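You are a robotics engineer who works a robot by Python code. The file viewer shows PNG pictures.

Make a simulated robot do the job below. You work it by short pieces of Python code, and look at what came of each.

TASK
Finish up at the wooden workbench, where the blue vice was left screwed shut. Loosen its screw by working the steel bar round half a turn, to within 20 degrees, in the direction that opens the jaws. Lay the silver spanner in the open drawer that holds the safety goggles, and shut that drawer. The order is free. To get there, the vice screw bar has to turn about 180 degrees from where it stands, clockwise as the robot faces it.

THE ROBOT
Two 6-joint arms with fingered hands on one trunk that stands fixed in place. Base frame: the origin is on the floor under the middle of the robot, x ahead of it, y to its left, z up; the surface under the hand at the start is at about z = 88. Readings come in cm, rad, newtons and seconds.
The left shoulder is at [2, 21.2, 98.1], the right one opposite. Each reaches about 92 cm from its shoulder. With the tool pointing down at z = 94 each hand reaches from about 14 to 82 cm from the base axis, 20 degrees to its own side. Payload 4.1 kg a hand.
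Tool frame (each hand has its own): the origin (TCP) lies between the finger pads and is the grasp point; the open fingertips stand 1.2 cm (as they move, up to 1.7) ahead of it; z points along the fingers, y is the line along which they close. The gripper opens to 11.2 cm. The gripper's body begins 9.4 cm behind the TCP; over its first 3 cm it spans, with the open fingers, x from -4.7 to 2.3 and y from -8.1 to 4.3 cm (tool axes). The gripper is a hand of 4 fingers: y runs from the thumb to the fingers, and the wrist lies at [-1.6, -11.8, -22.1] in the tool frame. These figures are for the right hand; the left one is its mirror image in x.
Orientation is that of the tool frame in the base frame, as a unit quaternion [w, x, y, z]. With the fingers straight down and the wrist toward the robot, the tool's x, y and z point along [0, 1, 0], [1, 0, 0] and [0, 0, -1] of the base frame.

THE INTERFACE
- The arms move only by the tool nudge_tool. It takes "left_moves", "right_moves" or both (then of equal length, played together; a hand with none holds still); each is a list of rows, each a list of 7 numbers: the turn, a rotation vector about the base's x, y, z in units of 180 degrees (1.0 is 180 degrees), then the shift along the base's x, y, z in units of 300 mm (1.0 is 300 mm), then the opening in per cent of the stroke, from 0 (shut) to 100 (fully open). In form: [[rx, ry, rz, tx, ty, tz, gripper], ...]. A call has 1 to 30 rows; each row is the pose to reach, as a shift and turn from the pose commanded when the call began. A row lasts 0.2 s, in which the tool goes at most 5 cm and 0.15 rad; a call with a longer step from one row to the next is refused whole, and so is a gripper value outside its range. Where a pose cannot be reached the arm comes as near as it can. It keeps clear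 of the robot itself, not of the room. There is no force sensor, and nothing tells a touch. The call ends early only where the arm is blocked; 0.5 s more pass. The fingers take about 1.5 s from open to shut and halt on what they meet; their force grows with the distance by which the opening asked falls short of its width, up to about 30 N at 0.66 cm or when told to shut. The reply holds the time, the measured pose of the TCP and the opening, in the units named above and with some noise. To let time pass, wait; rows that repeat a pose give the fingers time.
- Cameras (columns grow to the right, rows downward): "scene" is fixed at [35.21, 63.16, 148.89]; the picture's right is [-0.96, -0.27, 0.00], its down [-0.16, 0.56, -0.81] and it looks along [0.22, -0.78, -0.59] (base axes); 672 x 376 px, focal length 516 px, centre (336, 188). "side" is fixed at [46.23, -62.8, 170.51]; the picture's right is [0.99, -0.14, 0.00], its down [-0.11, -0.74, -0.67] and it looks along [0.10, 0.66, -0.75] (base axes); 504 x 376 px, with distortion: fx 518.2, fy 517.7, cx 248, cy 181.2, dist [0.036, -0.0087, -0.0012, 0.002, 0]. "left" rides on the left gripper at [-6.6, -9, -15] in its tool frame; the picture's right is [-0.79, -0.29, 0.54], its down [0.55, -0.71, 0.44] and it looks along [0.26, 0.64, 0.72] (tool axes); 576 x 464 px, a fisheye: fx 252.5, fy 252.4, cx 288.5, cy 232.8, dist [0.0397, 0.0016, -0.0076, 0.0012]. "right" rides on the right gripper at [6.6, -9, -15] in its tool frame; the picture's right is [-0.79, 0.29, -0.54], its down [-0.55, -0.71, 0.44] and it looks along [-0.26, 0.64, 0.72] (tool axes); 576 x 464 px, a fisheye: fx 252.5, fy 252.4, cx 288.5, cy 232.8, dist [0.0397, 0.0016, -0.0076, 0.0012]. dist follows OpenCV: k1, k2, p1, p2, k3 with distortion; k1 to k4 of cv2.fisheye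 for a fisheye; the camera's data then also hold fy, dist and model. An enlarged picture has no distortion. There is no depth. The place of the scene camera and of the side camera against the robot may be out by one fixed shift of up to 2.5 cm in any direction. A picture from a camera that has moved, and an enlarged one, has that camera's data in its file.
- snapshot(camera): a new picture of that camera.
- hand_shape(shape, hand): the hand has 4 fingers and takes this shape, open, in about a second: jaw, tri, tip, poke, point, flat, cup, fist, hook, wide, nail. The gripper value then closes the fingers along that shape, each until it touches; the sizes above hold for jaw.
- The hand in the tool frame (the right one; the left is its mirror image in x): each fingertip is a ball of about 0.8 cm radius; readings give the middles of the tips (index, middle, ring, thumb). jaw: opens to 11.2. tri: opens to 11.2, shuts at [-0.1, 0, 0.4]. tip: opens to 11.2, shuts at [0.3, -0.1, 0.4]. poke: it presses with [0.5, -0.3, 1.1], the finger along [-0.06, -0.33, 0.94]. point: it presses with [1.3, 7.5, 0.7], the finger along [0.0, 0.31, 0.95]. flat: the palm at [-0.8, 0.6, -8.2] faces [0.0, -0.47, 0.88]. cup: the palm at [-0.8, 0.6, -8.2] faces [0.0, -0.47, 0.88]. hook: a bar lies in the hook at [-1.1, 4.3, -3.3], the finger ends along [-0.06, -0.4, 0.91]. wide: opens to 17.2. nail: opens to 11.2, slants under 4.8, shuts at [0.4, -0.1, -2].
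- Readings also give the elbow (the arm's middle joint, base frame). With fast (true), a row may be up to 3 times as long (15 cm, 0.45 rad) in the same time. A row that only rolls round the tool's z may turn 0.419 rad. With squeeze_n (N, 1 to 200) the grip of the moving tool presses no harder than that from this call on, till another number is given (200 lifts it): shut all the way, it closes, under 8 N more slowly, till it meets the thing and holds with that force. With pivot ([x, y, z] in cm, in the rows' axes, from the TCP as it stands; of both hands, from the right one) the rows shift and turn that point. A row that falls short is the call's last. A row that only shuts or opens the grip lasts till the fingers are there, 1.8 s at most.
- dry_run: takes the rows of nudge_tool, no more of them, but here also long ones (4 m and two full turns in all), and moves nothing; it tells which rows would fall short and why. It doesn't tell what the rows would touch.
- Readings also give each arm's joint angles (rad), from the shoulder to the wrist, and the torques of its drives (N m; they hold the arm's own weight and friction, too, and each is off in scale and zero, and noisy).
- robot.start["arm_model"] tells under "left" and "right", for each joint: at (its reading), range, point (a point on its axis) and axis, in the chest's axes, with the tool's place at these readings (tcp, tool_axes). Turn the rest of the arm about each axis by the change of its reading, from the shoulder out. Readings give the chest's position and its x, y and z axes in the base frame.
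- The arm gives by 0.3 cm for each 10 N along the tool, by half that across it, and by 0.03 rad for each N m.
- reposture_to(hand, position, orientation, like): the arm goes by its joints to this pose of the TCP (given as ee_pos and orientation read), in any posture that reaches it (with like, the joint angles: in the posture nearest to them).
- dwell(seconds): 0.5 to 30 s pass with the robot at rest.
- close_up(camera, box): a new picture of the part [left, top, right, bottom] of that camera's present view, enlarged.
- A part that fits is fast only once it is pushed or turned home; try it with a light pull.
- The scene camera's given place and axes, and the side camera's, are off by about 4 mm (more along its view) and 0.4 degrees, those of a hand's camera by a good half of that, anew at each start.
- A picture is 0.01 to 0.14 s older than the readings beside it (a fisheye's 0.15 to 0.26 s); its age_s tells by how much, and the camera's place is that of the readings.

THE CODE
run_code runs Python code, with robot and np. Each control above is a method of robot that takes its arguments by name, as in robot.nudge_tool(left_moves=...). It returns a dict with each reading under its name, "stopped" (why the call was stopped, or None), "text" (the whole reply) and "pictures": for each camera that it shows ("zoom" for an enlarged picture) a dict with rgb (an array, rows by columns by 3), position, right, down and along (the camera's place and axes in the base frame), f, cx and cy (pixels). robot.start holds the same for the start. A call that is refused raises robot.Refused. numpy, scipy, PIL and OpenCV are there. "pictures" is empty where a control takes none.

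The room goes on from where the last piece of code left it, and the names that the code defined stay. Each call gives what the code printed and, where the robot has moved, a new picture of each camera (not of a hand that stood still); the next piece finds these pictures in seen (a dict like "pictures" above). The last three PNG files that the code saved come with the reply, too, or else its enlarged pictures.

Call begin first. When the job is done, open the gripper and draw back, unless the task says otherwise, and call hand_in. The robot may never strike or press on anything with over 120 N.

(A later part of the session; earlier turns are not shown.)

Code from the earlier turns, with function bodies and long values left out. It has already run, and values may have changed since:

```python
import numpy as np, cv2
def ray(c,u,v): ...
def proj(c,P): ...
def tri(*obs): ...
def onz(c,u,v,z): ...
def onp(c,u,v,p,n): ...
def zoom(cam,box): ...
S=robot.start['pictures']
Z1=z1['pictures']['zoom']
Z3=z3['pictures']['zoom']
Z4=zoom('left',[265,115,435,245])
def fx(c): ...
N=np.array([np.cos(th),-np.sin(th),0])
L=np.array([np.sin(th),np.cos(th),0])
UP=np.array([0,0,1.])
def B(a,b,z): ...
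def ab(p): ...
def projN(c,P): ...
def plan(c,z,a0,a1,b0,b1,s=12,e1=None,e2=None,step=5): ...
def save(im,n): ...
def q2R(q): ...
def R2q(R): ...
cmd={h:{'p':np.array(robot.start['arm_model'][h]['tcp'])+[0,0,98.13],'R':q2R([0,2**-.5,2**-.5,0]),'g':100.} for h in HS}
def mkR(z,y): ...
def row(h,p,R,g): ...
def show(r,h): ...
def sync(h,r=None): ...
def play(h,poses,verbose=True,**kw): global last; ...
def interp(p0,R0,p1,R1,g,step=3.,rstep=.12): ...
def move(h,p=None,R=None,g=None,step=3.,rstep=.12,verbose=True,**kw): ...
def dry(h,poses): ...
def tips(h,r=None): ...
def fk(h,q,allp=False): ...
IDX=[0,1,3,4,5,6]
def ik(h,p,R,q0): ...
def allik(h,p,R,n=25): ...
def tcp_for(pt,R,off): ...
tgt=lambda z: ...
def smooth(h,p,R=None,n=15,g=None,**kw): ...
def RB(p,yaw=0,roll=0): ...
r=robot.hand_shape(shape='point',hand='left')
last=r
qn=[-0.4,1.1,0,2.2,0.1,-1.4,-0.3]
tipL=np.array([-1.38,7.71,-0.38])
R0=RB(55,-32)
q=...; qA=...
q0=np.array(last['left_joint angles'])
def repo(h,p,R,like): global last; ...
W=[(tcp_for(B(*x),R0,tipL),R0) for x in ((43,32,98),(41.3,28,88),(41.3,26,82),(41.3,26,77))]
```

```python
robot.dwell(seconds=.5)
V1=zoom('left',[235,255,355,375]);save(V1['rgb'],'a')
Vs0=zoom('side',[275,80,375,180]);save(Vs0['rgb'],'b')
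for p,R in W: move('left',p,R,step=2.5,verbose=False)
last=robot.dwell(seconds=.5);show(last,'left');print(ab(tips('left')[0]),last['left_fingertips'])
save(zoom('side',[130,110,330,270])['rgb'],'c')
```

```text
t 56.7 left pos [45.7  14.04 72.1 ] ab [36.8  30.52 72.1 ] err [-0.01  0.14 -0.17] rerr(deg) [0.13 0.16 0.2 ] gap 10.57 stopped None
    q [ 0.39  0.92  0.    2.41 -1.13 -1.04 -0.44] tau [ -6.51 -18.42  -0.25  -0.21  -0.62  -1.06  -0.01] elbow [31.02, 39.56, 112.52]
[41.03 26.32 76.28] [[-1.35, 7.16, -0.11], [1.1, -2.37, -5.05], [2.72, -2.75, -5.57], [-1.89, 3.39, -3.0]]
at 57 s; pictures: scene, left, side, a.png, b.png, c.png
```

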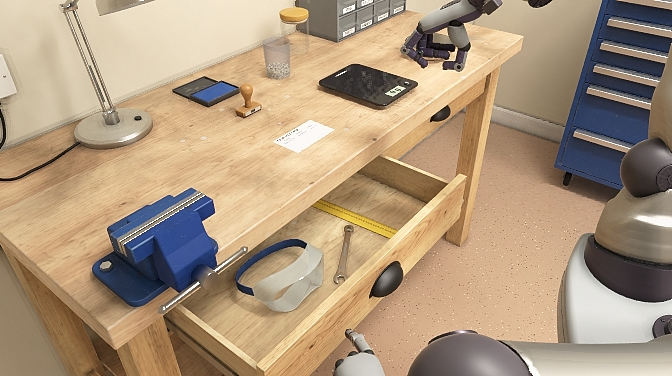

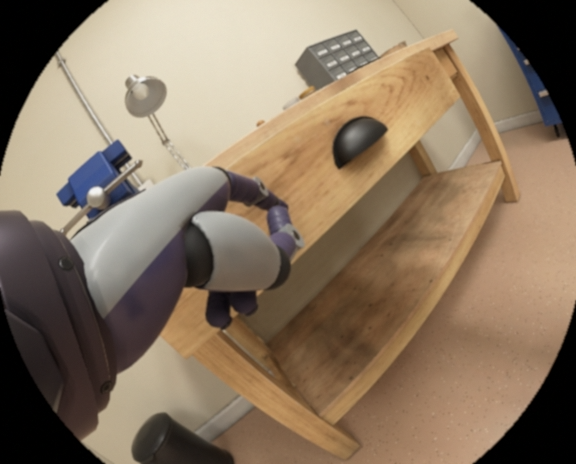

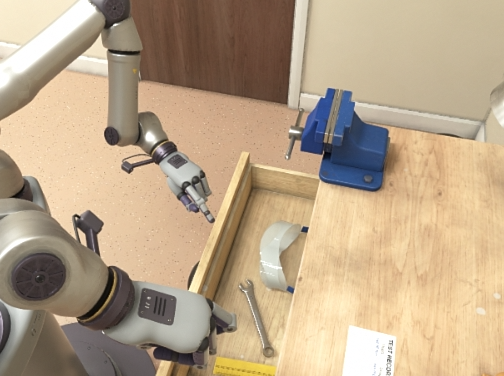

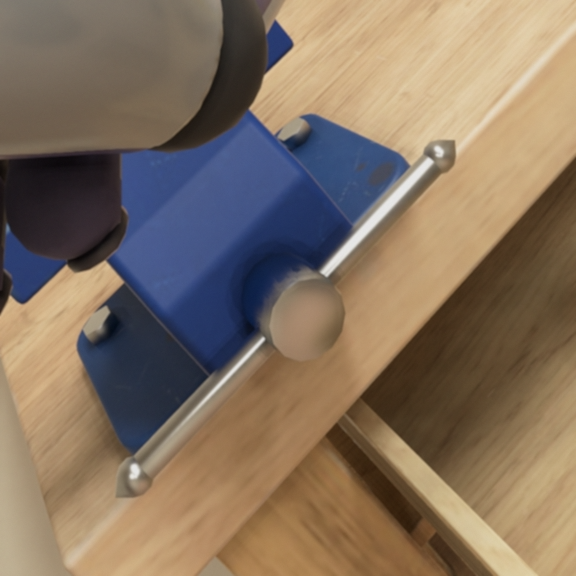

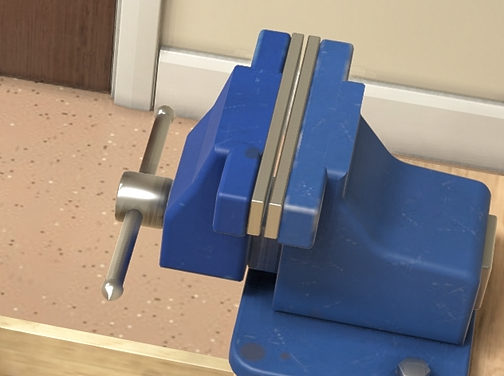

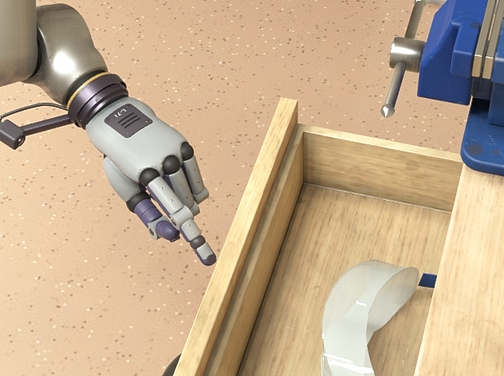

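```python
tipL=np.array([-1.35,7.16,-0.11])
V2=zoom('left',[45,130,165,250]);save(V2['rgb'],'a')
def jac(h,q,off):
    J=[];p0,R0_=fk(h,q);P0=p0+R0_.apply(off)
    for i in IDX:
        qq=np.array(q,float);qq[i]+=1e-4;p,R=fk(h,qq);J.append((p+R.apply(off)-P0)/1e-4/100)
    return np.array(J)
def Rdraw(a):
    t=np.clip((a-44)/18,0,1);return RB(55-10*t,-32+20*t)
def pushto(a,n,b=26,z=77):
    c=cmd['left'];a0=ab(c['p']+c['R'].apply(tipL))[0]
    P=[(tcp_for(B(x,b,z),Rdraw(x),tipL),Rdraw(x),0.) for x in a0+(a-a0)*np.arange(1,n+1)/n]
    r=play('left',P,verbose=False);print(round(a,2),'tip',ab(tips('left')[0]),'tool',r['left_fingertips'][0],'err',ab(np.array(r['left_ee_pos'])-c['p']),'tau',np.array(r['left_joint torques'])[IDX]);return r
pushto(42.2,3);pushto(43.2,3);pushto(44,2);pushto(47,6)
save(zoom('side',[130,110,330,270])['rgb'],'c')
```

```text
42.2 tip [42.31 25.98 77.01] tool [-1.35, 7.16, -0.11] err [ 0.08 -0.03  0.03] tau [ -6.57 -17.25  -0.27  -0.57  -1.19  -0.04]
43.2 tip [42.59 26.08 76.87] tool [-1.3, 6.85, 0.0] err [-0.4  -0.02  0.11] tau [ -7.29 -18.1   -4.59   0.2   -1.88   0.06]
44 tip [43.48 25.93 76.7 ] tool [-1.28, 6.96, 0.02] err [-0.4  -0.14 -0.13] tau [ -9.39 -18.37  -3.62  -0.31  -2.16   0.05]
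47 tip [46.67 25.77 76.91] tool [-1.27, 7.18, -0.08] err [-0.3  -0.21 -0.11] tau [ -9.76 -20.67  -4.07  -0.59  -2.56   0.13]
at 61 s; pictures: scene, left, side, a.png, c.png
```

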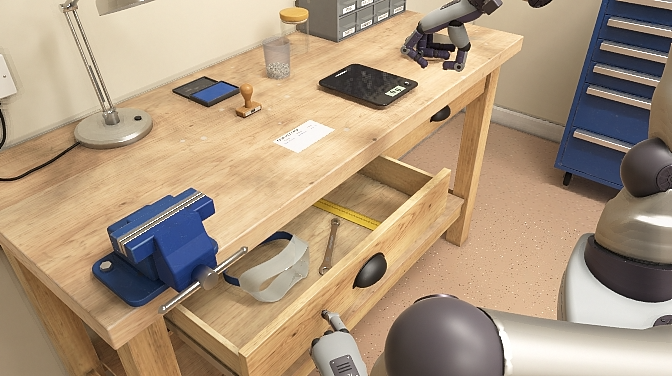

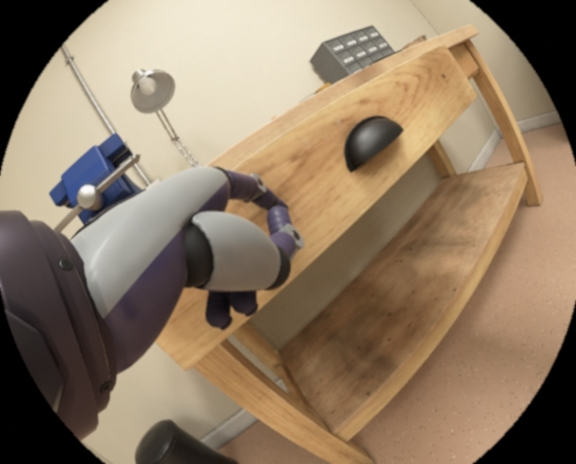

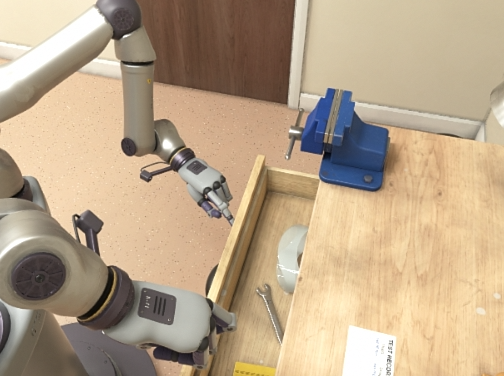

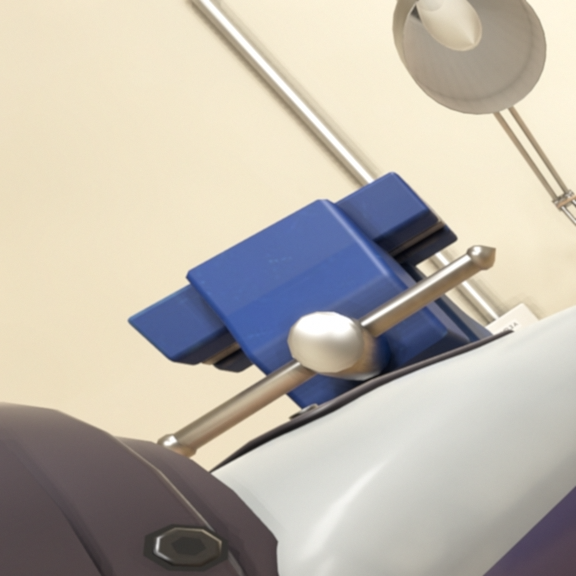

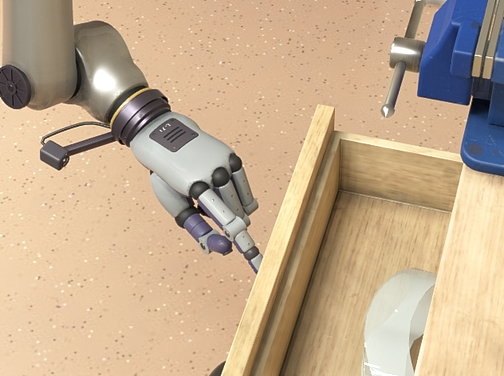

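```python
pushto(54,10);pushto(61,10)
save(zoom('scene',[150,100,480,376])['rgb'],'a');save(zoom('side',[200,100,400,300])['rgb'],'c')
```

```text
54 tip [53.74 25.77 76.98] tool [-1.27, 7.29, -0.03] err [-0.37 -0.15 -0.03] tau [ -9.48 -23.48  -6.61  -0.17  -2.78   0.14]
61 tip [60.77 25.58 76.92] tool [-1.27, 7.29, -0.03] err [-0.31 -0.4  -0.16] tau [ -8.85 -25.01  -7.61   0.07  -2.34   0.09]
at 66 s; pictures: scene, left, side, a.png, c.png
```

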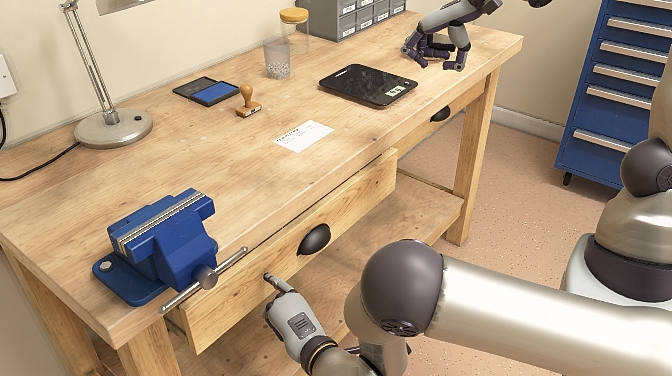

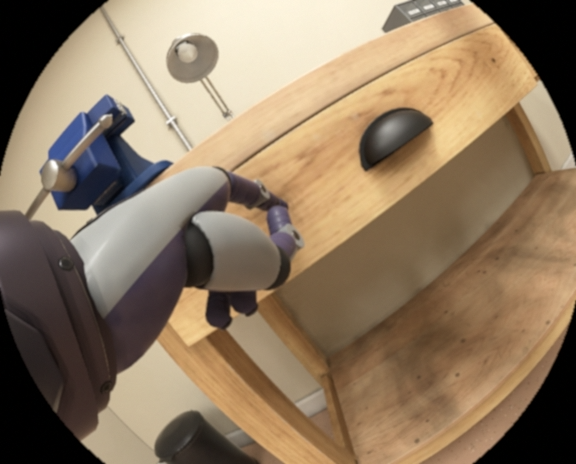

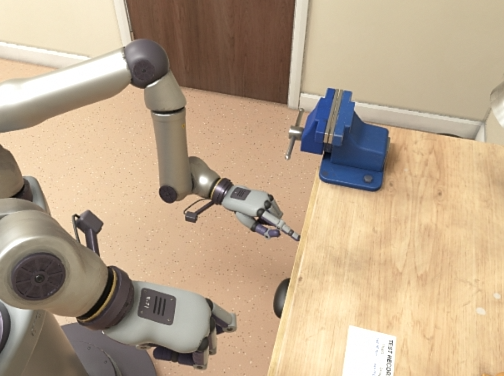

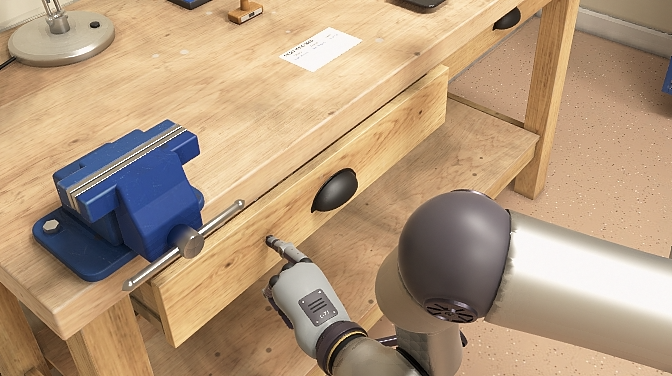

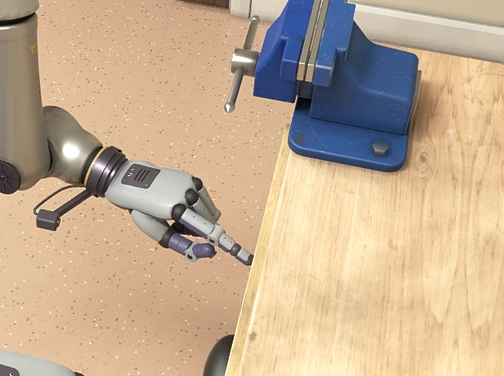

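```python
r=pushto(62.8,4)
t0=np.array(r['left_joint torques'])
for a in np.arange(63.3,67.5,.4):
    r=pushto(a,1)
    lag=a-ab(tips('left')[0])[0]
    if r['left_joint torques'][3]<t0[3]-3.5 or lag>0.95: break
save(zoom('scene',[150,100,480,376])['rgb'],'a')
```

```text
62.8 tip [62.54 25.74 77.04] tool [-1.27, 7.29, -0.03] err [-0.35 -0.23 -0.03] tau [ -8.55 -24.24  -7.06   0.1   -1.93   0.07]
63.3 tip [63.05 25.8  77.03] tool [-1.27, 7.29, -0.03] err [-0.34 -0.15 -0.03] tau [ -9.21 -24.24  -7.6    0.07  -1.86   0.13]
63.7 tip [63.44 25.84 76.93] tool [-1.27, 7.29, -0.03] err [-0.34 -0.1  -0.13] tau [ -8.19 -24.68  -8.22   0.42  -1.88   0.13]
64.1 tip [63.71 25.68 77.09] tool [-1.29, 7.24, -0.12] err [-0.37 -0.26  0.01] tau [ -8.11 -25.29  -7.88   0.52  -1.73   0.13]
64.5 tip [64.08 25.78 77.09] tool [-1.29, 7.24, -0.12] err [-0.38 -0.17 -0.02] tau [ -7.69 -24.12  -7.68   0.58  -1.51   0.13]
64.9 tip [64.55 25.83 77.12] tool [-1.22, 7.22, -0.05] err [-0.38 -0.18  0.1 ] tau [ -8.78 -25.34  -8.3    0.36  -1.87   0.15]
65.3 tip [64.85 25.79 76.99] tool [-1.32, 7.04, -0.05] err [-0.33 -0.16  0.08] tau [ -7.75 -24.3   -8.28   0.31  -1.72   0.1 ]
65.7 tip [65.19 25.81 76.98] tool [-1.32, 7.04, -0.05] err [-0.4  -0.14  0.07] tau [ -7.71 -24.6   -8.64   0.46  -1.79   0.09]
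66.1 tip [65.86 25.63 76.97] tool [-1.36, 7.36, -0.05] err [-0.34 -0.23 -0.16] tau [ -8.97 -25.31  -8.01   0.24  -1.73   0.13]
66.5 tip [66.14 25.66 77.  ] tool [-1.33, 7.14, -0.05] err [-0.31 -0.27  0.02] tau [ -8.31 -24.83  -7.49   0.46  -1.46   0.07]
66.9 tip [66.87 25.87 77.02] tool [-1.23, 7.32, -0.03] err [-0.15 -0.09 -0.04] tau [ -7.86 -26.22  -8.02   0.31  -1.87   0.07]
67.3 tip [67.13 25.79 77.05] tool [-1.23, 7.32, -0.03] err [-0.27 -0.17 -0.04] tau [ -8.03 -25.69  -8.47   0.56  -1.69   0.1 ]
at 74 s; pictures: scene, left, side, a.png
```

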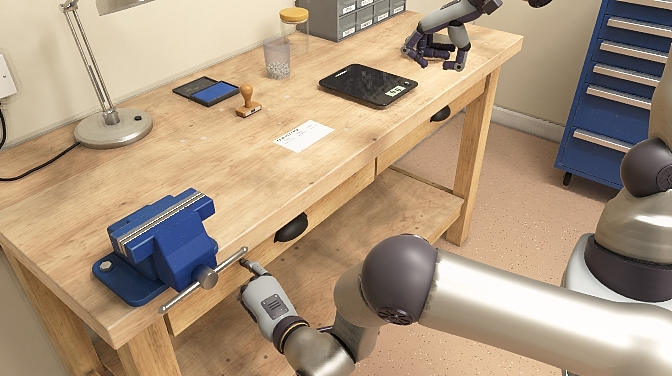

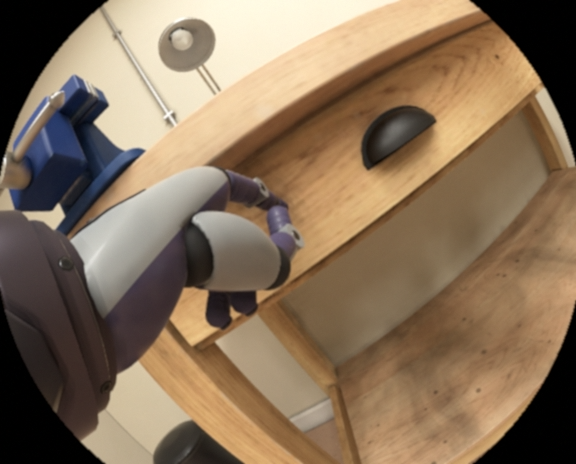

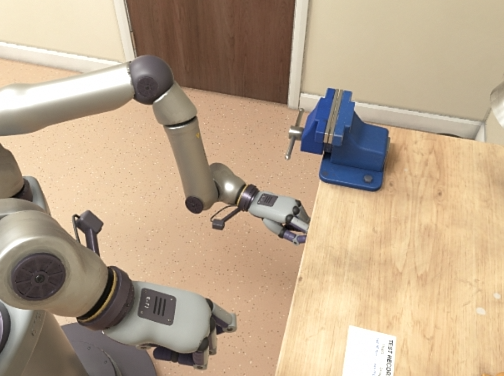

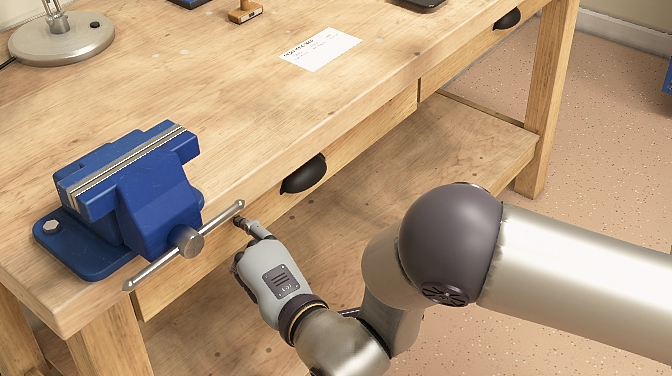

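```python
for a in np.arange(67.65,70,.35):
    r=pushto(a,1)
    lag=a-ab(tips('left')[0])[0]
    if r['left_joint torques'][3]<-10.8 or lag>0.85: break
save(zoom('scene',[130,130,420,376])['rgb'],'a')
```

```text
67.65 tip [67.48 25.82 76.99] tool [-1.31, 7.2, -0.08] err [-0.15 -0.1  -0.04] tau [ -8.59 -26.51  -7.88   0.38  -1.77   0.09]
68.0 tip [67.75 25.79 76.95] tool [-1.31, 7.2, -0.08] err [-0.23 -0.14 -0.09] tau [ -8.58 -25.86  -8.68   0.31  -1.77   0.11]
68.35 tip [67.77 25.68 76.89] tool [-1.3, 7.16, -0.03] err [-0.53 -0.26 -0.12] tau [-10.27 -25.09 -10.1    0.11  -1.47   0.1 ]
68.7 tip [67.7  25.78 77.13] tool [-1.29, 6.92, 0.05] err [-0.74 -0.19  0.26] tau [ -9.92 -25.76 -12.02   0.52  -1.36   0.13]
at 76 s; pictures: scene, left, side, a.png
```

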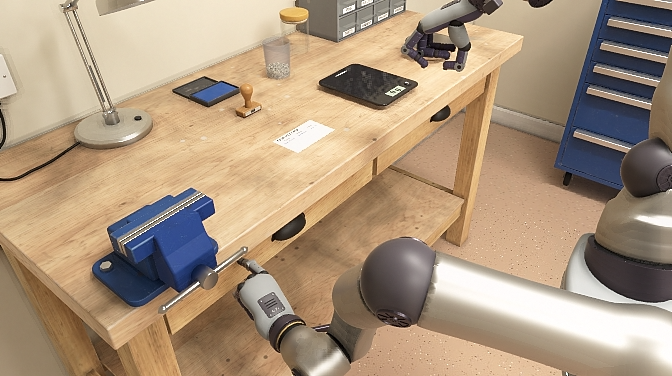

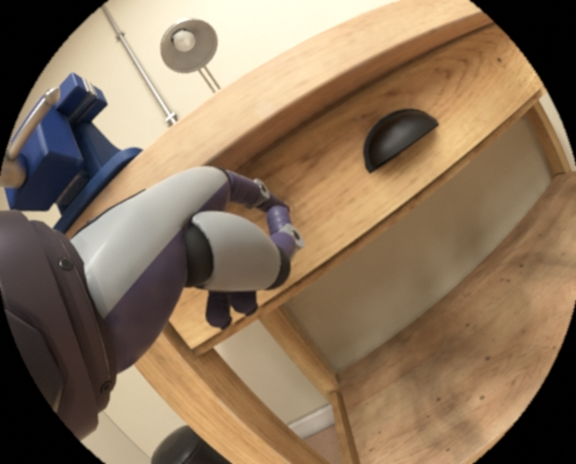

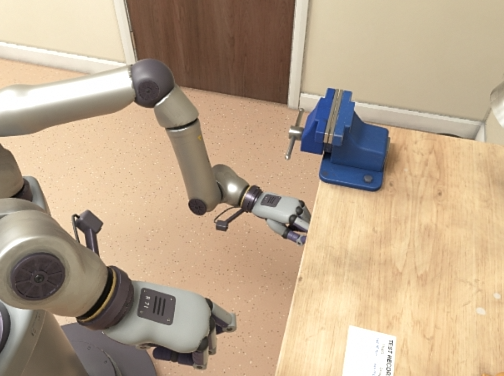

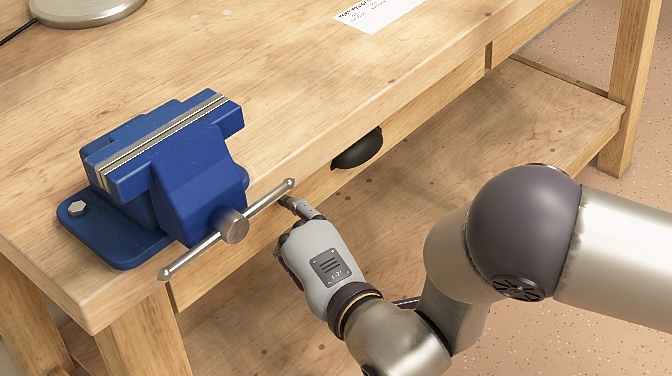

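```python
pushto(65,3);pushto(50,6)
robot.dwell(seconds=.5)
D1=robot.snapshot(camera='left')['pictures']['left']
save(zoom('left',[300,60,520,240])['rgb'],'a')
for nm,o in {'L':[(V1,133,475),(V2,174,447),(fx(Vs0),165,113),(Z3,106,281)],'R':[(V1,440,155),(V2,481,258),(fx(Vs0),113,289),(Z3,223,428),(Z4,272,370)],'hub':[(V1,308,318),(V2,325,341),(Z4,167,412)]}.items():
    P,e=tri(*o);print(nm,ab(P),e,ab(tri(*o[:2])[0]))
```

```text
65 tip [65.23 25.99 77.01] tool [-1.35, 7.28, -0.09] err [ 0.11  0.02 -0.04] tau [ -8.31 -21.7   -4.3   -0.6   -1.12  -0.01]
50 tip [50.03 26.   77.08] tool [-1.35, 7.28, -0.09] err [-0.09  0.02  0.04] tau [ -7.25 -18.73  -1.74  -0.65  -1.03  -0.02]
L [56.13 48.74 92.83] [0.13 0.23 0.25 0.25] [56.45 48.73 92.73]
R [56.03 33.79 92.67] [0.18 0.14 0.27 0.18 0.2 ] [56.2  33.64 92.64]
hub [55.08 41.25 92.75] [0.11 0.08 0.16] [55.14 41.18 92.71]
at 80 s; pictures: scene, left, side, a.png
```

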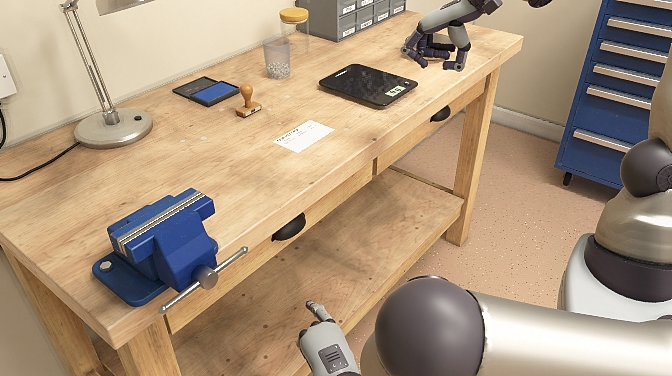

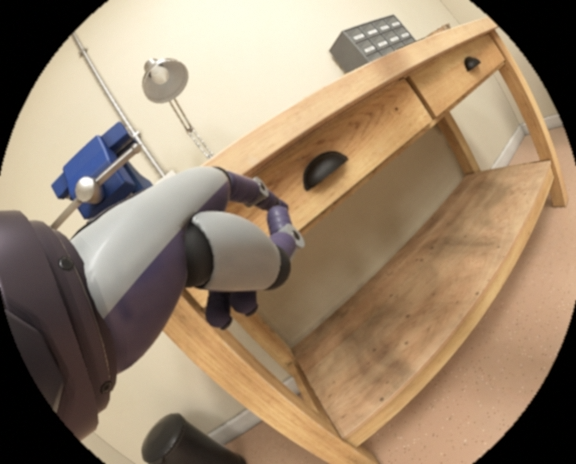

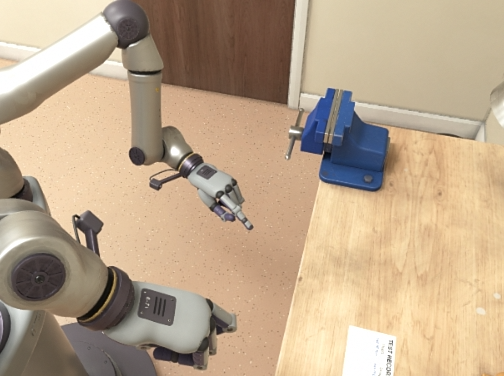

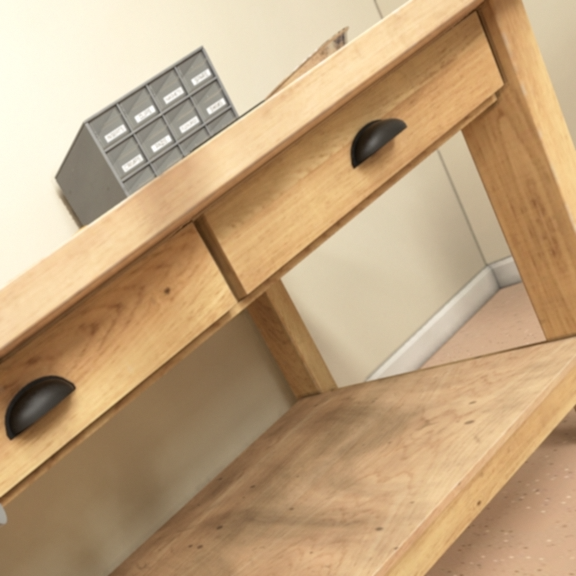

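```python
print('jaw corner',[ab(tri(*o)[0]) for o in ([(fx(Vs0),160,266),(V1,352,228)],[(fx(Vs0),160,266),(Z3,229,404)])])
C=B(56.2,41.25,92.72);fd=np.array([0,.31,.95]);tipL=np.array([-1.35,7.22,-0.09]);con=tipL-1.25*fd
def arc(th,R,r=5.7,d=1.25,da=0):
    t=np.radians(th);u=-np.cos(t)*L-np.sin(t)*UP;tt=np.sin(t)*L-np.cos(t)*UP
    return tcp_for(C+r*u-d*tt+da*N,R,con)
for pitch,yaw in ((25,3),(30,3),(35,3)):
    R=RB(pitch,yaw);q=last['left_joint angles']
    for t_,da in ((-10,-6),(0,0),(45,0),(90,0),(135,0),(180,0),(180,-6)):
        q,e=ik('left',arc(t_,R,da=da),R,q);print(pitch,t_,da,q,round(e,2),fk('left',q,1)[2][[3,5]].round(0).tolist())
```

```text
jaw corner [array([58.21, 37.41, 91.97]), array([57.94, 38.97, 90.34])]
25 -10 -6 [ 0.07  0.92  0.    2.36 -0.47 -1.78 -0.39] 0.0 [[34.0, 30.0, 116.0], [36.0, 26.0, 87.0]]
25 0 0 [ 0.    1.    0.    2.14 -0.39 -1.65 -0.33] 0.0 [[35.0, 27.0, 114.0], [41.0, 23.0, 86.0]]
25 45 0 [ 0.06  1.1   0.    2.08 -0.46 -1.69 -0.35] 0.0 [[37.0, 28.0, 110.0], [42.0, 24.0, 81.0]]
25 90 0 [ 0.16  1.15  0.    1.99 -0.55 -1.65 -0.33] 0.0 [[37.0, 31.0, 107.0], [43.0, 27.0, 79.0]]
25 135 0 [ 0.24  1.11  0.    1.92 -0.63 -1.57 -0.27] 0.0 [[36.0, 34.0, 108.0], [45.0, 31.0, 80.0]]
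25 180 0 [ 0.26  1.02  0.    1.92 -0.65 -1.49 -0.21] 0.0 [[34.0, 35.0, 111.0], [46.0, 34.0, 83.0]]
25 180 -6 [ 0.35  0.95  0.    2.12 -0.74 -1.6  -0.28] 0.0 [[32.0, 38.0, 112.0], [40.0, 36.0, 83.0]]
30 -10 -6 [ 0.05  0.85  0.    2.39 -0.41 -1.66 -0.37] 0.0 [[32.0, 30.0, 118.0], [35.0, 26.0, 89.0]]
30 0 0 [-0.01  0.93  0.    2.18 -0.35 -1.54 -0.32] 0.0 [[34.0, 27.0, 116.0], [41.0, 23.0, 88.0]]
30 45 0 [ 0.04  1.04  0.    2.13 -0.41 -1.59 -0.34] 0.0 [[36.0, 28.0, 112.0], [41.0, 24.0, 84.0]]
30 90 0 [ 0.15  1.08  0.    2.04 -0.51 -1.56 -0.32] 0.0 [[36.0, 31.0, 110.0], [42.0, 27.0, 81.0]]
30 135 0 [ 0.23  1.05  0.    1.98 -0.59 -1.47 -0.26] 0.0 [[35.0, 34.0, 110.0], [44.0, 31.0, 82.0]]
30 180 0 [ 0.25  0.96  0.    1.96 -0.62 -1.39 -0.2 ] 0.0 [[34.0, 35.0, 113.0], [45.0, 34.0, 86.0]]
30 180 -6 [ 0.34  0.89  0.    2.16 -0.7  -1.5  -0.27] 0.0 [[31.0, 38.0, 114.0], [40.0, 36.0, 86.0]]
35 -10 -6 [ 0.03  0.78  0.    2.41 -0.36 -1.54 -0.35] 0.0 [[31.0, 30.0, 120.0], [35.0, 26.0, 92.0]]
35 0 0 [-0.04  0.87  0.    2.2  -0.3  -1.42 -0.31] 0.0 [[33.0, 27.0, 119.0], [40.0, 23.0, 91.0]]
35 45 0 [ 0.02  0.97  0.    2.16 -0.36 -1.48 -0.33] 0.0 [[35.0, 28.0, 115.0], [41.0, 24.0, 86.0]]
35 90 0 [ 0.13  1.02  0.    2.08 -0.47 -1.45 -0.31] 0.0 [[35.0, 31.0, 112.0], [42.0, 27.0, 84.0]]
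35 135 0 [ 0.21  0.98  0.    2.01 -0.56 -1.37 -0.26] 0.0 [[34.0, 34.0, 112.0], [44.0, 32.0, 84.0]]
35 180 0 [ 0.23  0.89  0.    2.   -0.59 -1.28 -0.19] 0.0 [[32.0, 35.0, 115.0], [45.0, 34.0, 88.0]]
35 180 -6 [ 0.32  0.82  0.    2.19 -0.66 -1.39 -0.25] 0.0 [[30.0, 38.0, 116.0], [39.0, 36.0, 88.0]]
at 80 s; pictures: none, as the robot has not moved
```

```python
RV=RB(30,3)
_=dry('left',[(arc(-10,RV,da=-6),RV),(arc(-10,RV),RV)]+[(arc(t_,RV),RV) for t_ in range(0,190,30)])
move('left',arc(-10,RV,da=-6),RV,step=2.5,rstep=.08)
move('left',arc(-10,RV),RV,step=1)
last=robot.dwell(seconds=.5);show(last,'left');print(ab(tips('left')[0]))
save(zoom('side',[240,80,360,190])['rgb'],'a');save(zoom('scene',[140,200,320,330])['rgb'],'b');save(zoom('left',[190,110,370,290])['rgb'],'c')
```

```text
every row is in reach
left fingertips at the last pose, as now bent (base frame): [[71.1, 21.5, 91.2], [63.3, 26.7, 85.3], [63.2, 28.5, 85.3], [66.7, 22.4, 89.4]]
t 81.9 left pos [58.25 16.1  88.33] ab [47.59 37.25 88.33] err [-0.15  0.24 -0.05] rerr(deg) [-0.07 -0.04 -0.  ] gap 0.01 stopped None
    q [ 0.06  0.85  0.    2.4  -0.43 -1.67 -0.37] tau [ -6.77 -18.06  -0.44  -2.69  -0.61  -1.04   0.  ] elbow [32.18, 30.38, 118.05]
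t 83.5 left pos [63.95 13.5  88.47] ab [53.85 37.04 88.47] err [ 0.01 -0.05  0.09] rerr(deg) [-0.02 -0.01 -0.06] gap 0.01 stopped None
    q [-0.02  0.9   0.    2.18 -0.35 -1.52 -0.31] tau [ -7.48 -19.46  -0.34  -3.61  -0.57  -1.17  -0.05] elbow [33.75, 27.48, 116.98]
t 84.0 left pos [63.96 13.52 88.48] ab [53.85 37.06 88.48] err [ 0.02 -0.03  0.1 ] rerr(deg) [-0.02 -0.01 -0.06] gap 0.01 stopped None
    q [-0.02  0.9   0.    2.18 -0.35 -1.52 -0.31] tau [ -7.57 -19.35  -0.4   -3.38  -0.56  -1.19  -0.03] elbow [33.75, 27.48, 116.98]
[57.48 35.9  94.83]
at 84 s; pictures: scene, left, side, a.png, b.png, c.png
```

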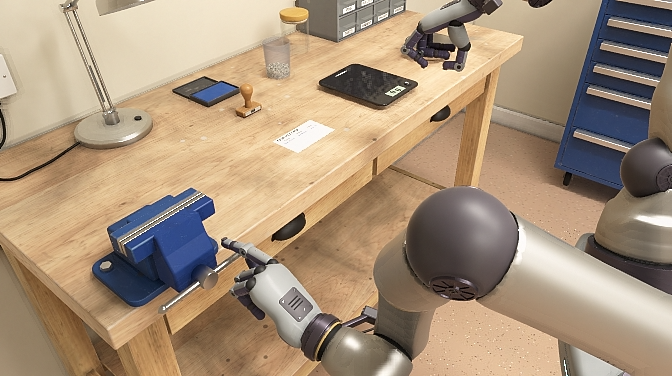

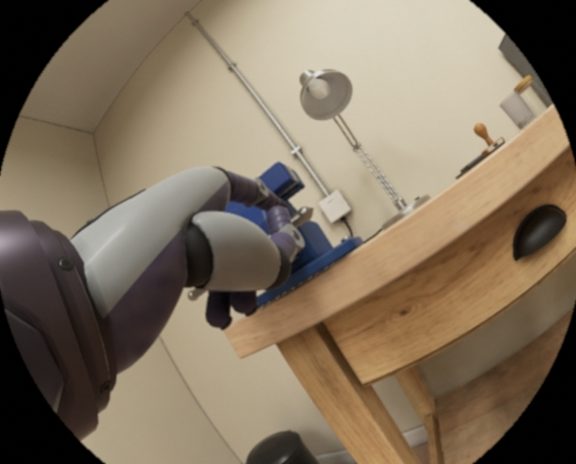

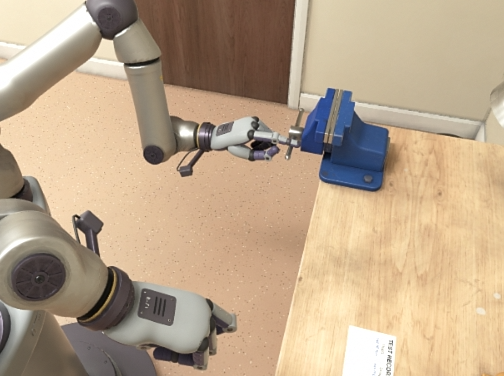

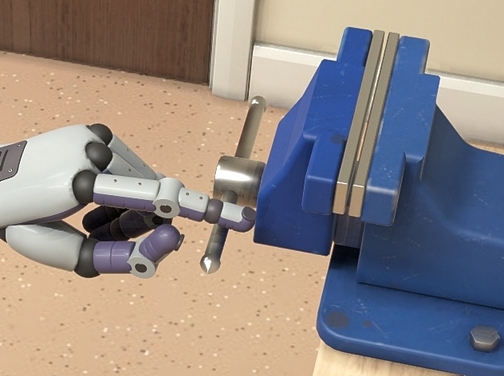

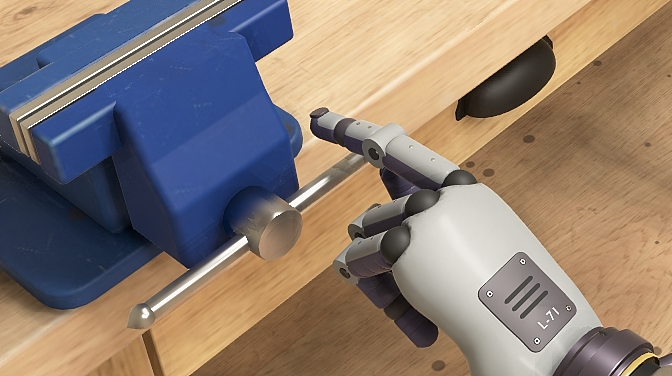

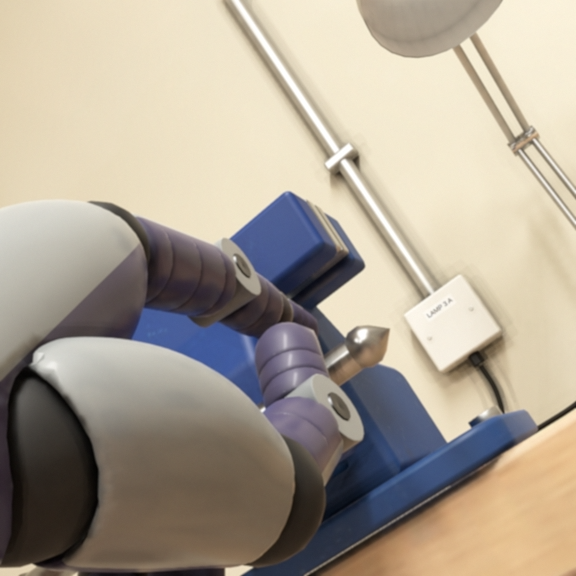

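```python
cur=-10
def turn(t1,n,**kw):
    global cur
    r=play('left',[(arc(t,RV,**kw),RV,0.) for t in cur+(t1-cur)*np.arange(1,n+1)/n],verbose=False);cur=t1
    P=ab(tips('left')[0]);Pc=ab(cmd['left']['p']+RV.apply(tipL))
    print(t1,'tip',P,'lag',P-Pc,'tool',r['left_fingertips'][0],'tau',np.array(r['left_joint torques'])[IDX]);return np.linalg.norm(P-Pc)
for t_ in (-3,1,5,9,14,20):
    if turn(t_,2)>1.3: break
save(zoom('side',[240,80,360,190])['rgb'],'a');save(zoom('scene',[140,200,320,330])['rgb'],'b')
```

```text
-3 tip [57.29 35.81 94.19] lag [-0.13  0.13  0.19] tool [-1.35, 7.28, -0.09] tau [ -7.5  -19.37  -3.84  -0.64  -1.19  -0.04]
1 tip [57.41 35.57 93.68] lag [-0.01 -0.02  0.07] tool [-1.35, 7.28, -0.09] tau [ -7.74 -18.82  -2.94  -0.53  -1.14  -0.08]
5 tip [57.3  35.66 93.58] lag [-0.12  0.13  0.37] tool [-1.27, 7.46, -0.16] tau [ -7.   -17.82  -2.56  -0.5   -0.81  -0.1 ]
9 tip [57.18 35.63 92.95] lag [-0.24  0.14  0.15] tool [-1.26, 7.33, -0.14] tau [ -7.1  -18.54  -3.23  -0.27  -0.9   -0.03]
14 tip [57.26 35.56 92.35] lag [-0.16  0.08  0.06] tool [-1.32, 7.16, -0.13] tau [ -7.04 -18.18  -2.92  -0.36  -0.79  -0.08]
20 tip [57.32 35.57 91.71] lag [-0.1   0.04  0.03] tool [-1.32, 7.16, -0.13] tau [ -7.86 -18.73  -2.32  -0.28  -0.85  -0.09]
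at 89 s; pictures: scene, left, side, a.png, b.png
```

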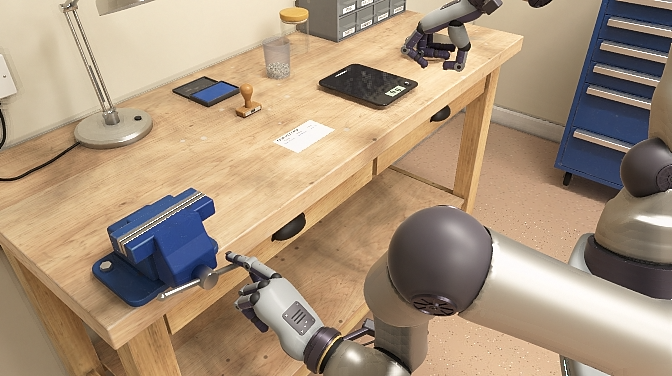

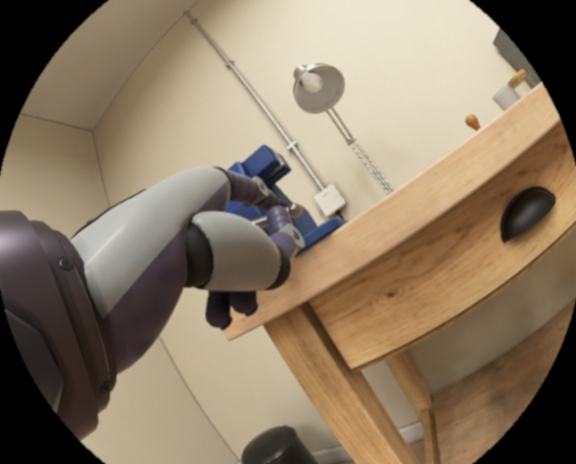

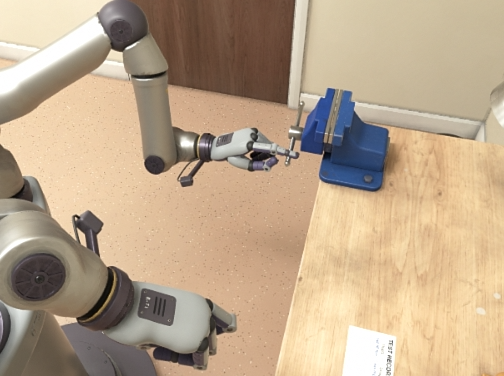

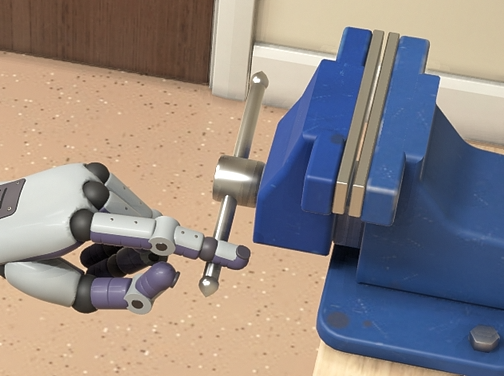

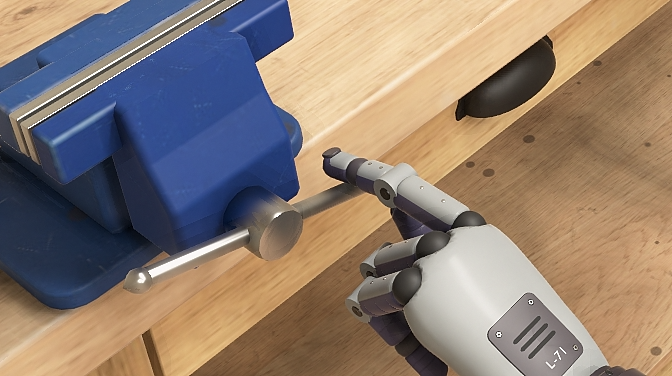

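```python
for t_ in (43,66,90):
    if turn(t_,5)>1.0: break
save(zoom('side',[240,80,360,190])['rgb'],'a');save(zoom('scene',[140,215,320,345])['rgb'],'b')
```

```text
43 tip [57.35 36.25 89.3 ] lag [-0.07 -0.04 -0.19] tool [-1.32, 7.15, 0.04] tau [ -7.58 -19.91  -2.73  -0.14  -0.81  -0.05]
66 tip [57.4  37.79 87.53] lag [-0.02 -0.07 -0.24] tool [-1.32, 6.92, 0.0] tau [ -6.54 -19.7   -3.13  -0.13  -0.91  -0.05]
90 tip [57.31 40.04 86.95] lag [-0.11 -0.02  0.19] tool [-1.3, 7.26, -0.16] tau [ -6.59 -21.    -3.79  -0.15  -1.24   0.05]
at 93 s; pictures: scene, left, side, a.png, b.png
```

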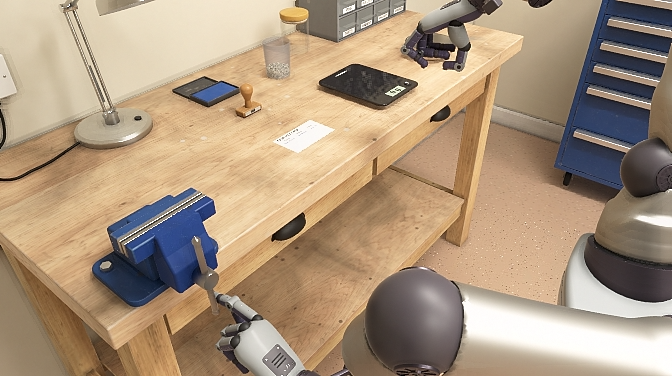

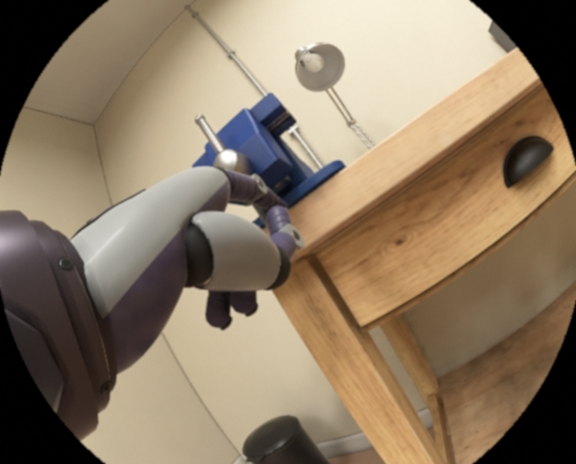

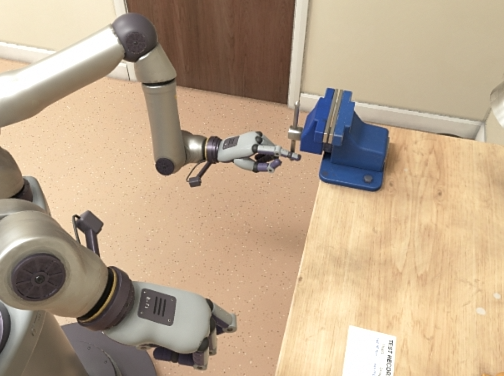

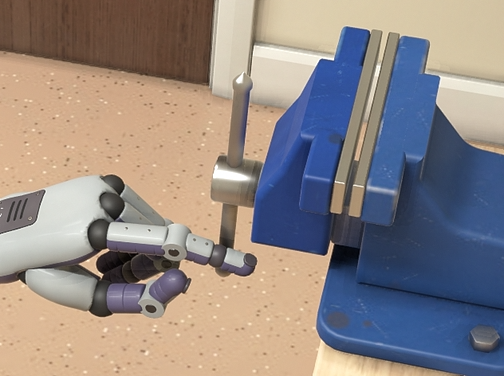

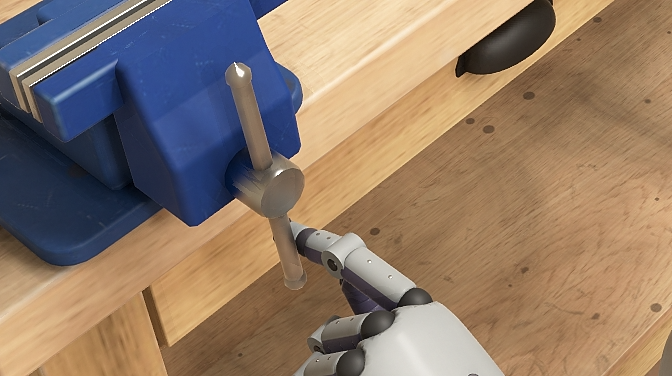

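```python
for t_ in (117,144,170):
    if turn(t_,6)>1.0: break
Va=zoom('side',[275,80,375,180]);Vb=zoom('scene',[80,160,280,320])
save(Va['rgb'],'a');save(Vb['rgb'],'b')
```

```text
117 tip [57.23 42.81 86.58] lag [-0.19  0.02 -0.24] tool [-1.33, 7.04, -0.04] tau [ -7.93 -22.3   -4.48  -0.2   -1.45   0.06]
144 tip [57.46 45.26 88.14] lag [0.04 0.07 0.04] tool [-1.32, 7.38, -0.12] tau [ -8.59 -22.25  -4.62  -0.44  -1.61   0.08]
170 tip [57.44 46.57 90.3 ] lag [ 0.02 -0.14  0.06] tool [-1.32, 7.38, -0.12] tau [ -8.73 -22.28  -4.12  -0.44  -1.32   0.05]
at 98 s; pictures: scene, left, side, a.png, b.png
```

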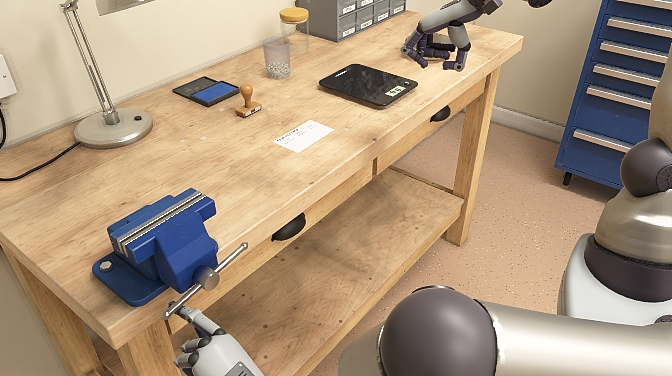

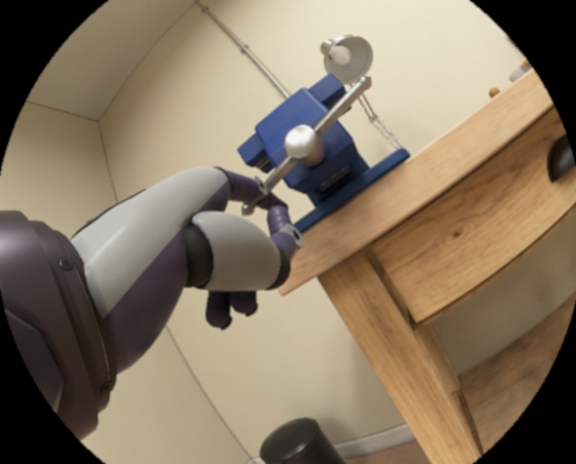

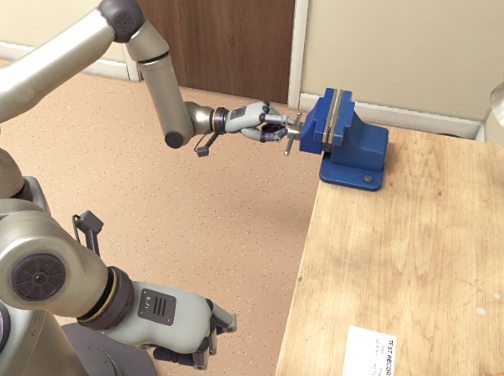

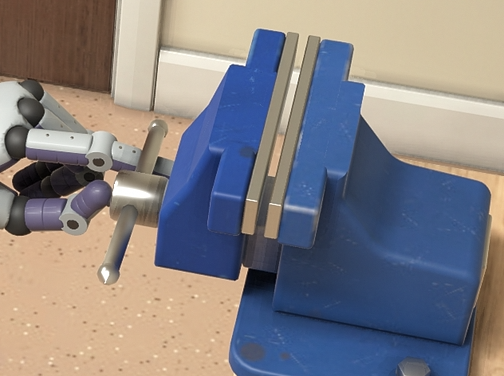

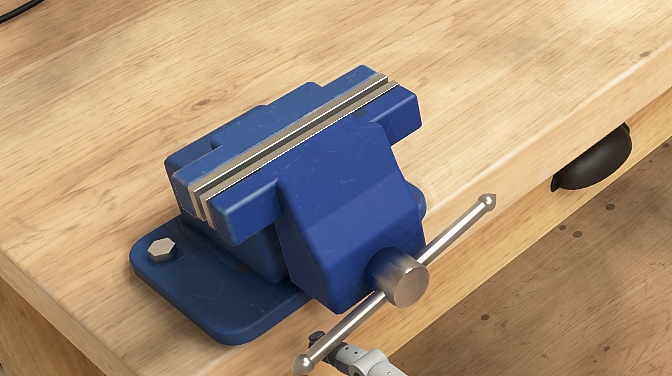

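```python
def ang(pl,pr): d=ab(pl)-ab(pr);return np.degrees(np.arctan2(d[2],d[1]))
print('start',ang(tri((fx(Z1),294,352),(fx(Vs0),165,113))[0],tri((fx(Z1),487,211),(fx(Vs0),113,289))[0]))
print('now',ang(tri((fx(Vb),302,365),(fx(Va),159,129))[0],tri((fx(Vb),487,202),(fx(Va),108,273))[0]))
turn(180.5,4)
turn(168,3)
move('left',arc(168,RV,da=-8),RV,step=1.5)
robot.dwell(seconds=2)
Va=zoom('side',[275,80,375,180]);Vb=zoom('scene',[80,160,280,320])
save(Va['rgb'],'a');save(Vb['rgb'],'b')
```

```text
start -0.2919748018458694
now -8.64861294598573
180.5 tip [57.3  47.15 91.27] lag [-0.12  0.13  0.01] tool [-1.32, 7.38, -0.12] tau [ -8.91 -21.96  -5.27  -0.76  -1.66   0.04]
168 tip [57.26 46.67 90.02] lag [-0.16  0.04 -0.03] tool [-1.32, 7.18, -0.16] tau [ -8.3  -21.31  -3.89  -0.46  -1.23  -0.04]
t 102.0 left pos [60.69 26.48 83.74] ab [45.85 47.77 83.74] err [ 0.02 -0.03 -0.02] rerr(deg) [ 0.01 -0.05 -0.14] gap 10.59 stopped None
    q [ 0.38  0.9   0.    2.21 -0.74 -1.55 -0.31] tau [ -7.08 -19.2   -0.32  -2.84  -0.6   -1.06   0.04] elbow [31.28, 39.03, 113.15]
at 104 s; pictures: scene, left, side, a.png, b.png
```

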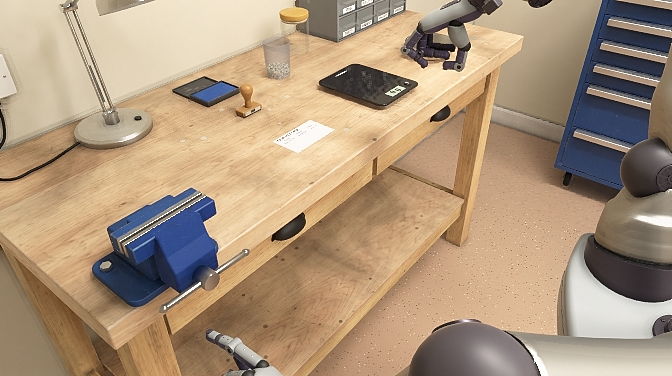

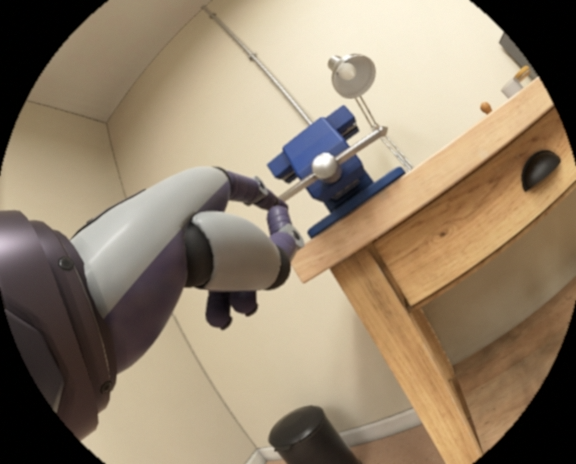

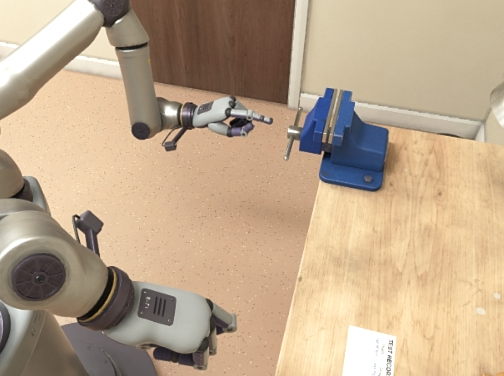

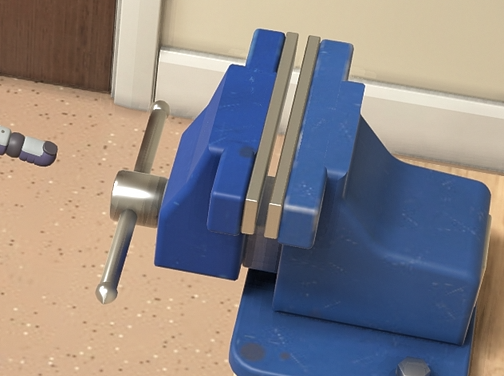

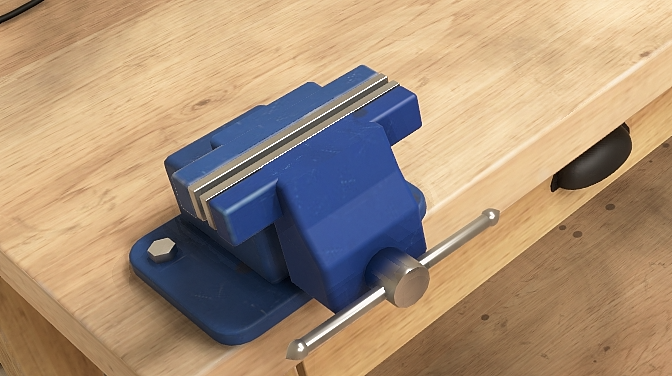

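```python
print('end',ang(tri((fx(Vb),296,350),(fx(Va),160,108))[0],tri((fx(Vb),490,217),(fx(Va),106,293))[0]))
Rf=RB(45,-25)
pf=tcp_for(B(42,44,102),Rf,tipL)
_=dry('left',[(pf,Rf)])
move('left',pf,Rf,step=2.5,rstep=.08)
move('right',[38,-36,108],step=2.5)
robot.hand_shape(shape='jaw',hand='left');r=robot.hand_shape(shape='jaw',hand='right')
last=robot.dwell(seconds=2);print(last['left_finger_gap'],last['right_finger_gap'])
now=robot.snapshot(camera='scene')['pictures']['scene']['rgb']
save(np.vstack([S['scene']['rgb'],now]),'a')
save(zoom('scene',[140,90,500,360])['rgb'],'b')
```

```text
end 2.447269565012637
every row is in reach
left fingertips at the last pose, as now bent (base frame): [[55.7, 24.6, 102.0], [50.5, 33.8, 98.6], [51.2, 35.4, 98.8], [52.0, 27.7, 101.3]]
t 105.8 left pos [53.21 29.08 96.72] ab [37.95 47.3  96.72] err [-0.07 -0.03 -0.11] rerr(deg) [-0.05 -0.11  0.3 ] gap 10.59 stopped None
    q [ 0.57  0.43  0.    2.11 -1.61 -1.12  0.4 ] tau [ -6.01 -17.29  -0.23  -5.18   0.36  -1.24  -0.03] elbow [18.01, 41.8, 124.89]
t 106.7 right pos [ 37.91 -36.03 107.69] ab [ 48.85 -18.69 107.69] err [-0.09 -0.03 -0.31] rerr(deg) [ 0.15 -0.18  0.02] gap 2.66 stopped None
    q [-0.09 -0.24  0.    2.16 -0.71  0.69  0.58] tau [-2.64 -3.34  1.72 -5.35 -0.87 -1.    0.09] elbow [-3.34, -34.13, 132.84]
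11.15 11.15
at 111 s; pictures: scene, right, left, side, a.png, b.png
```

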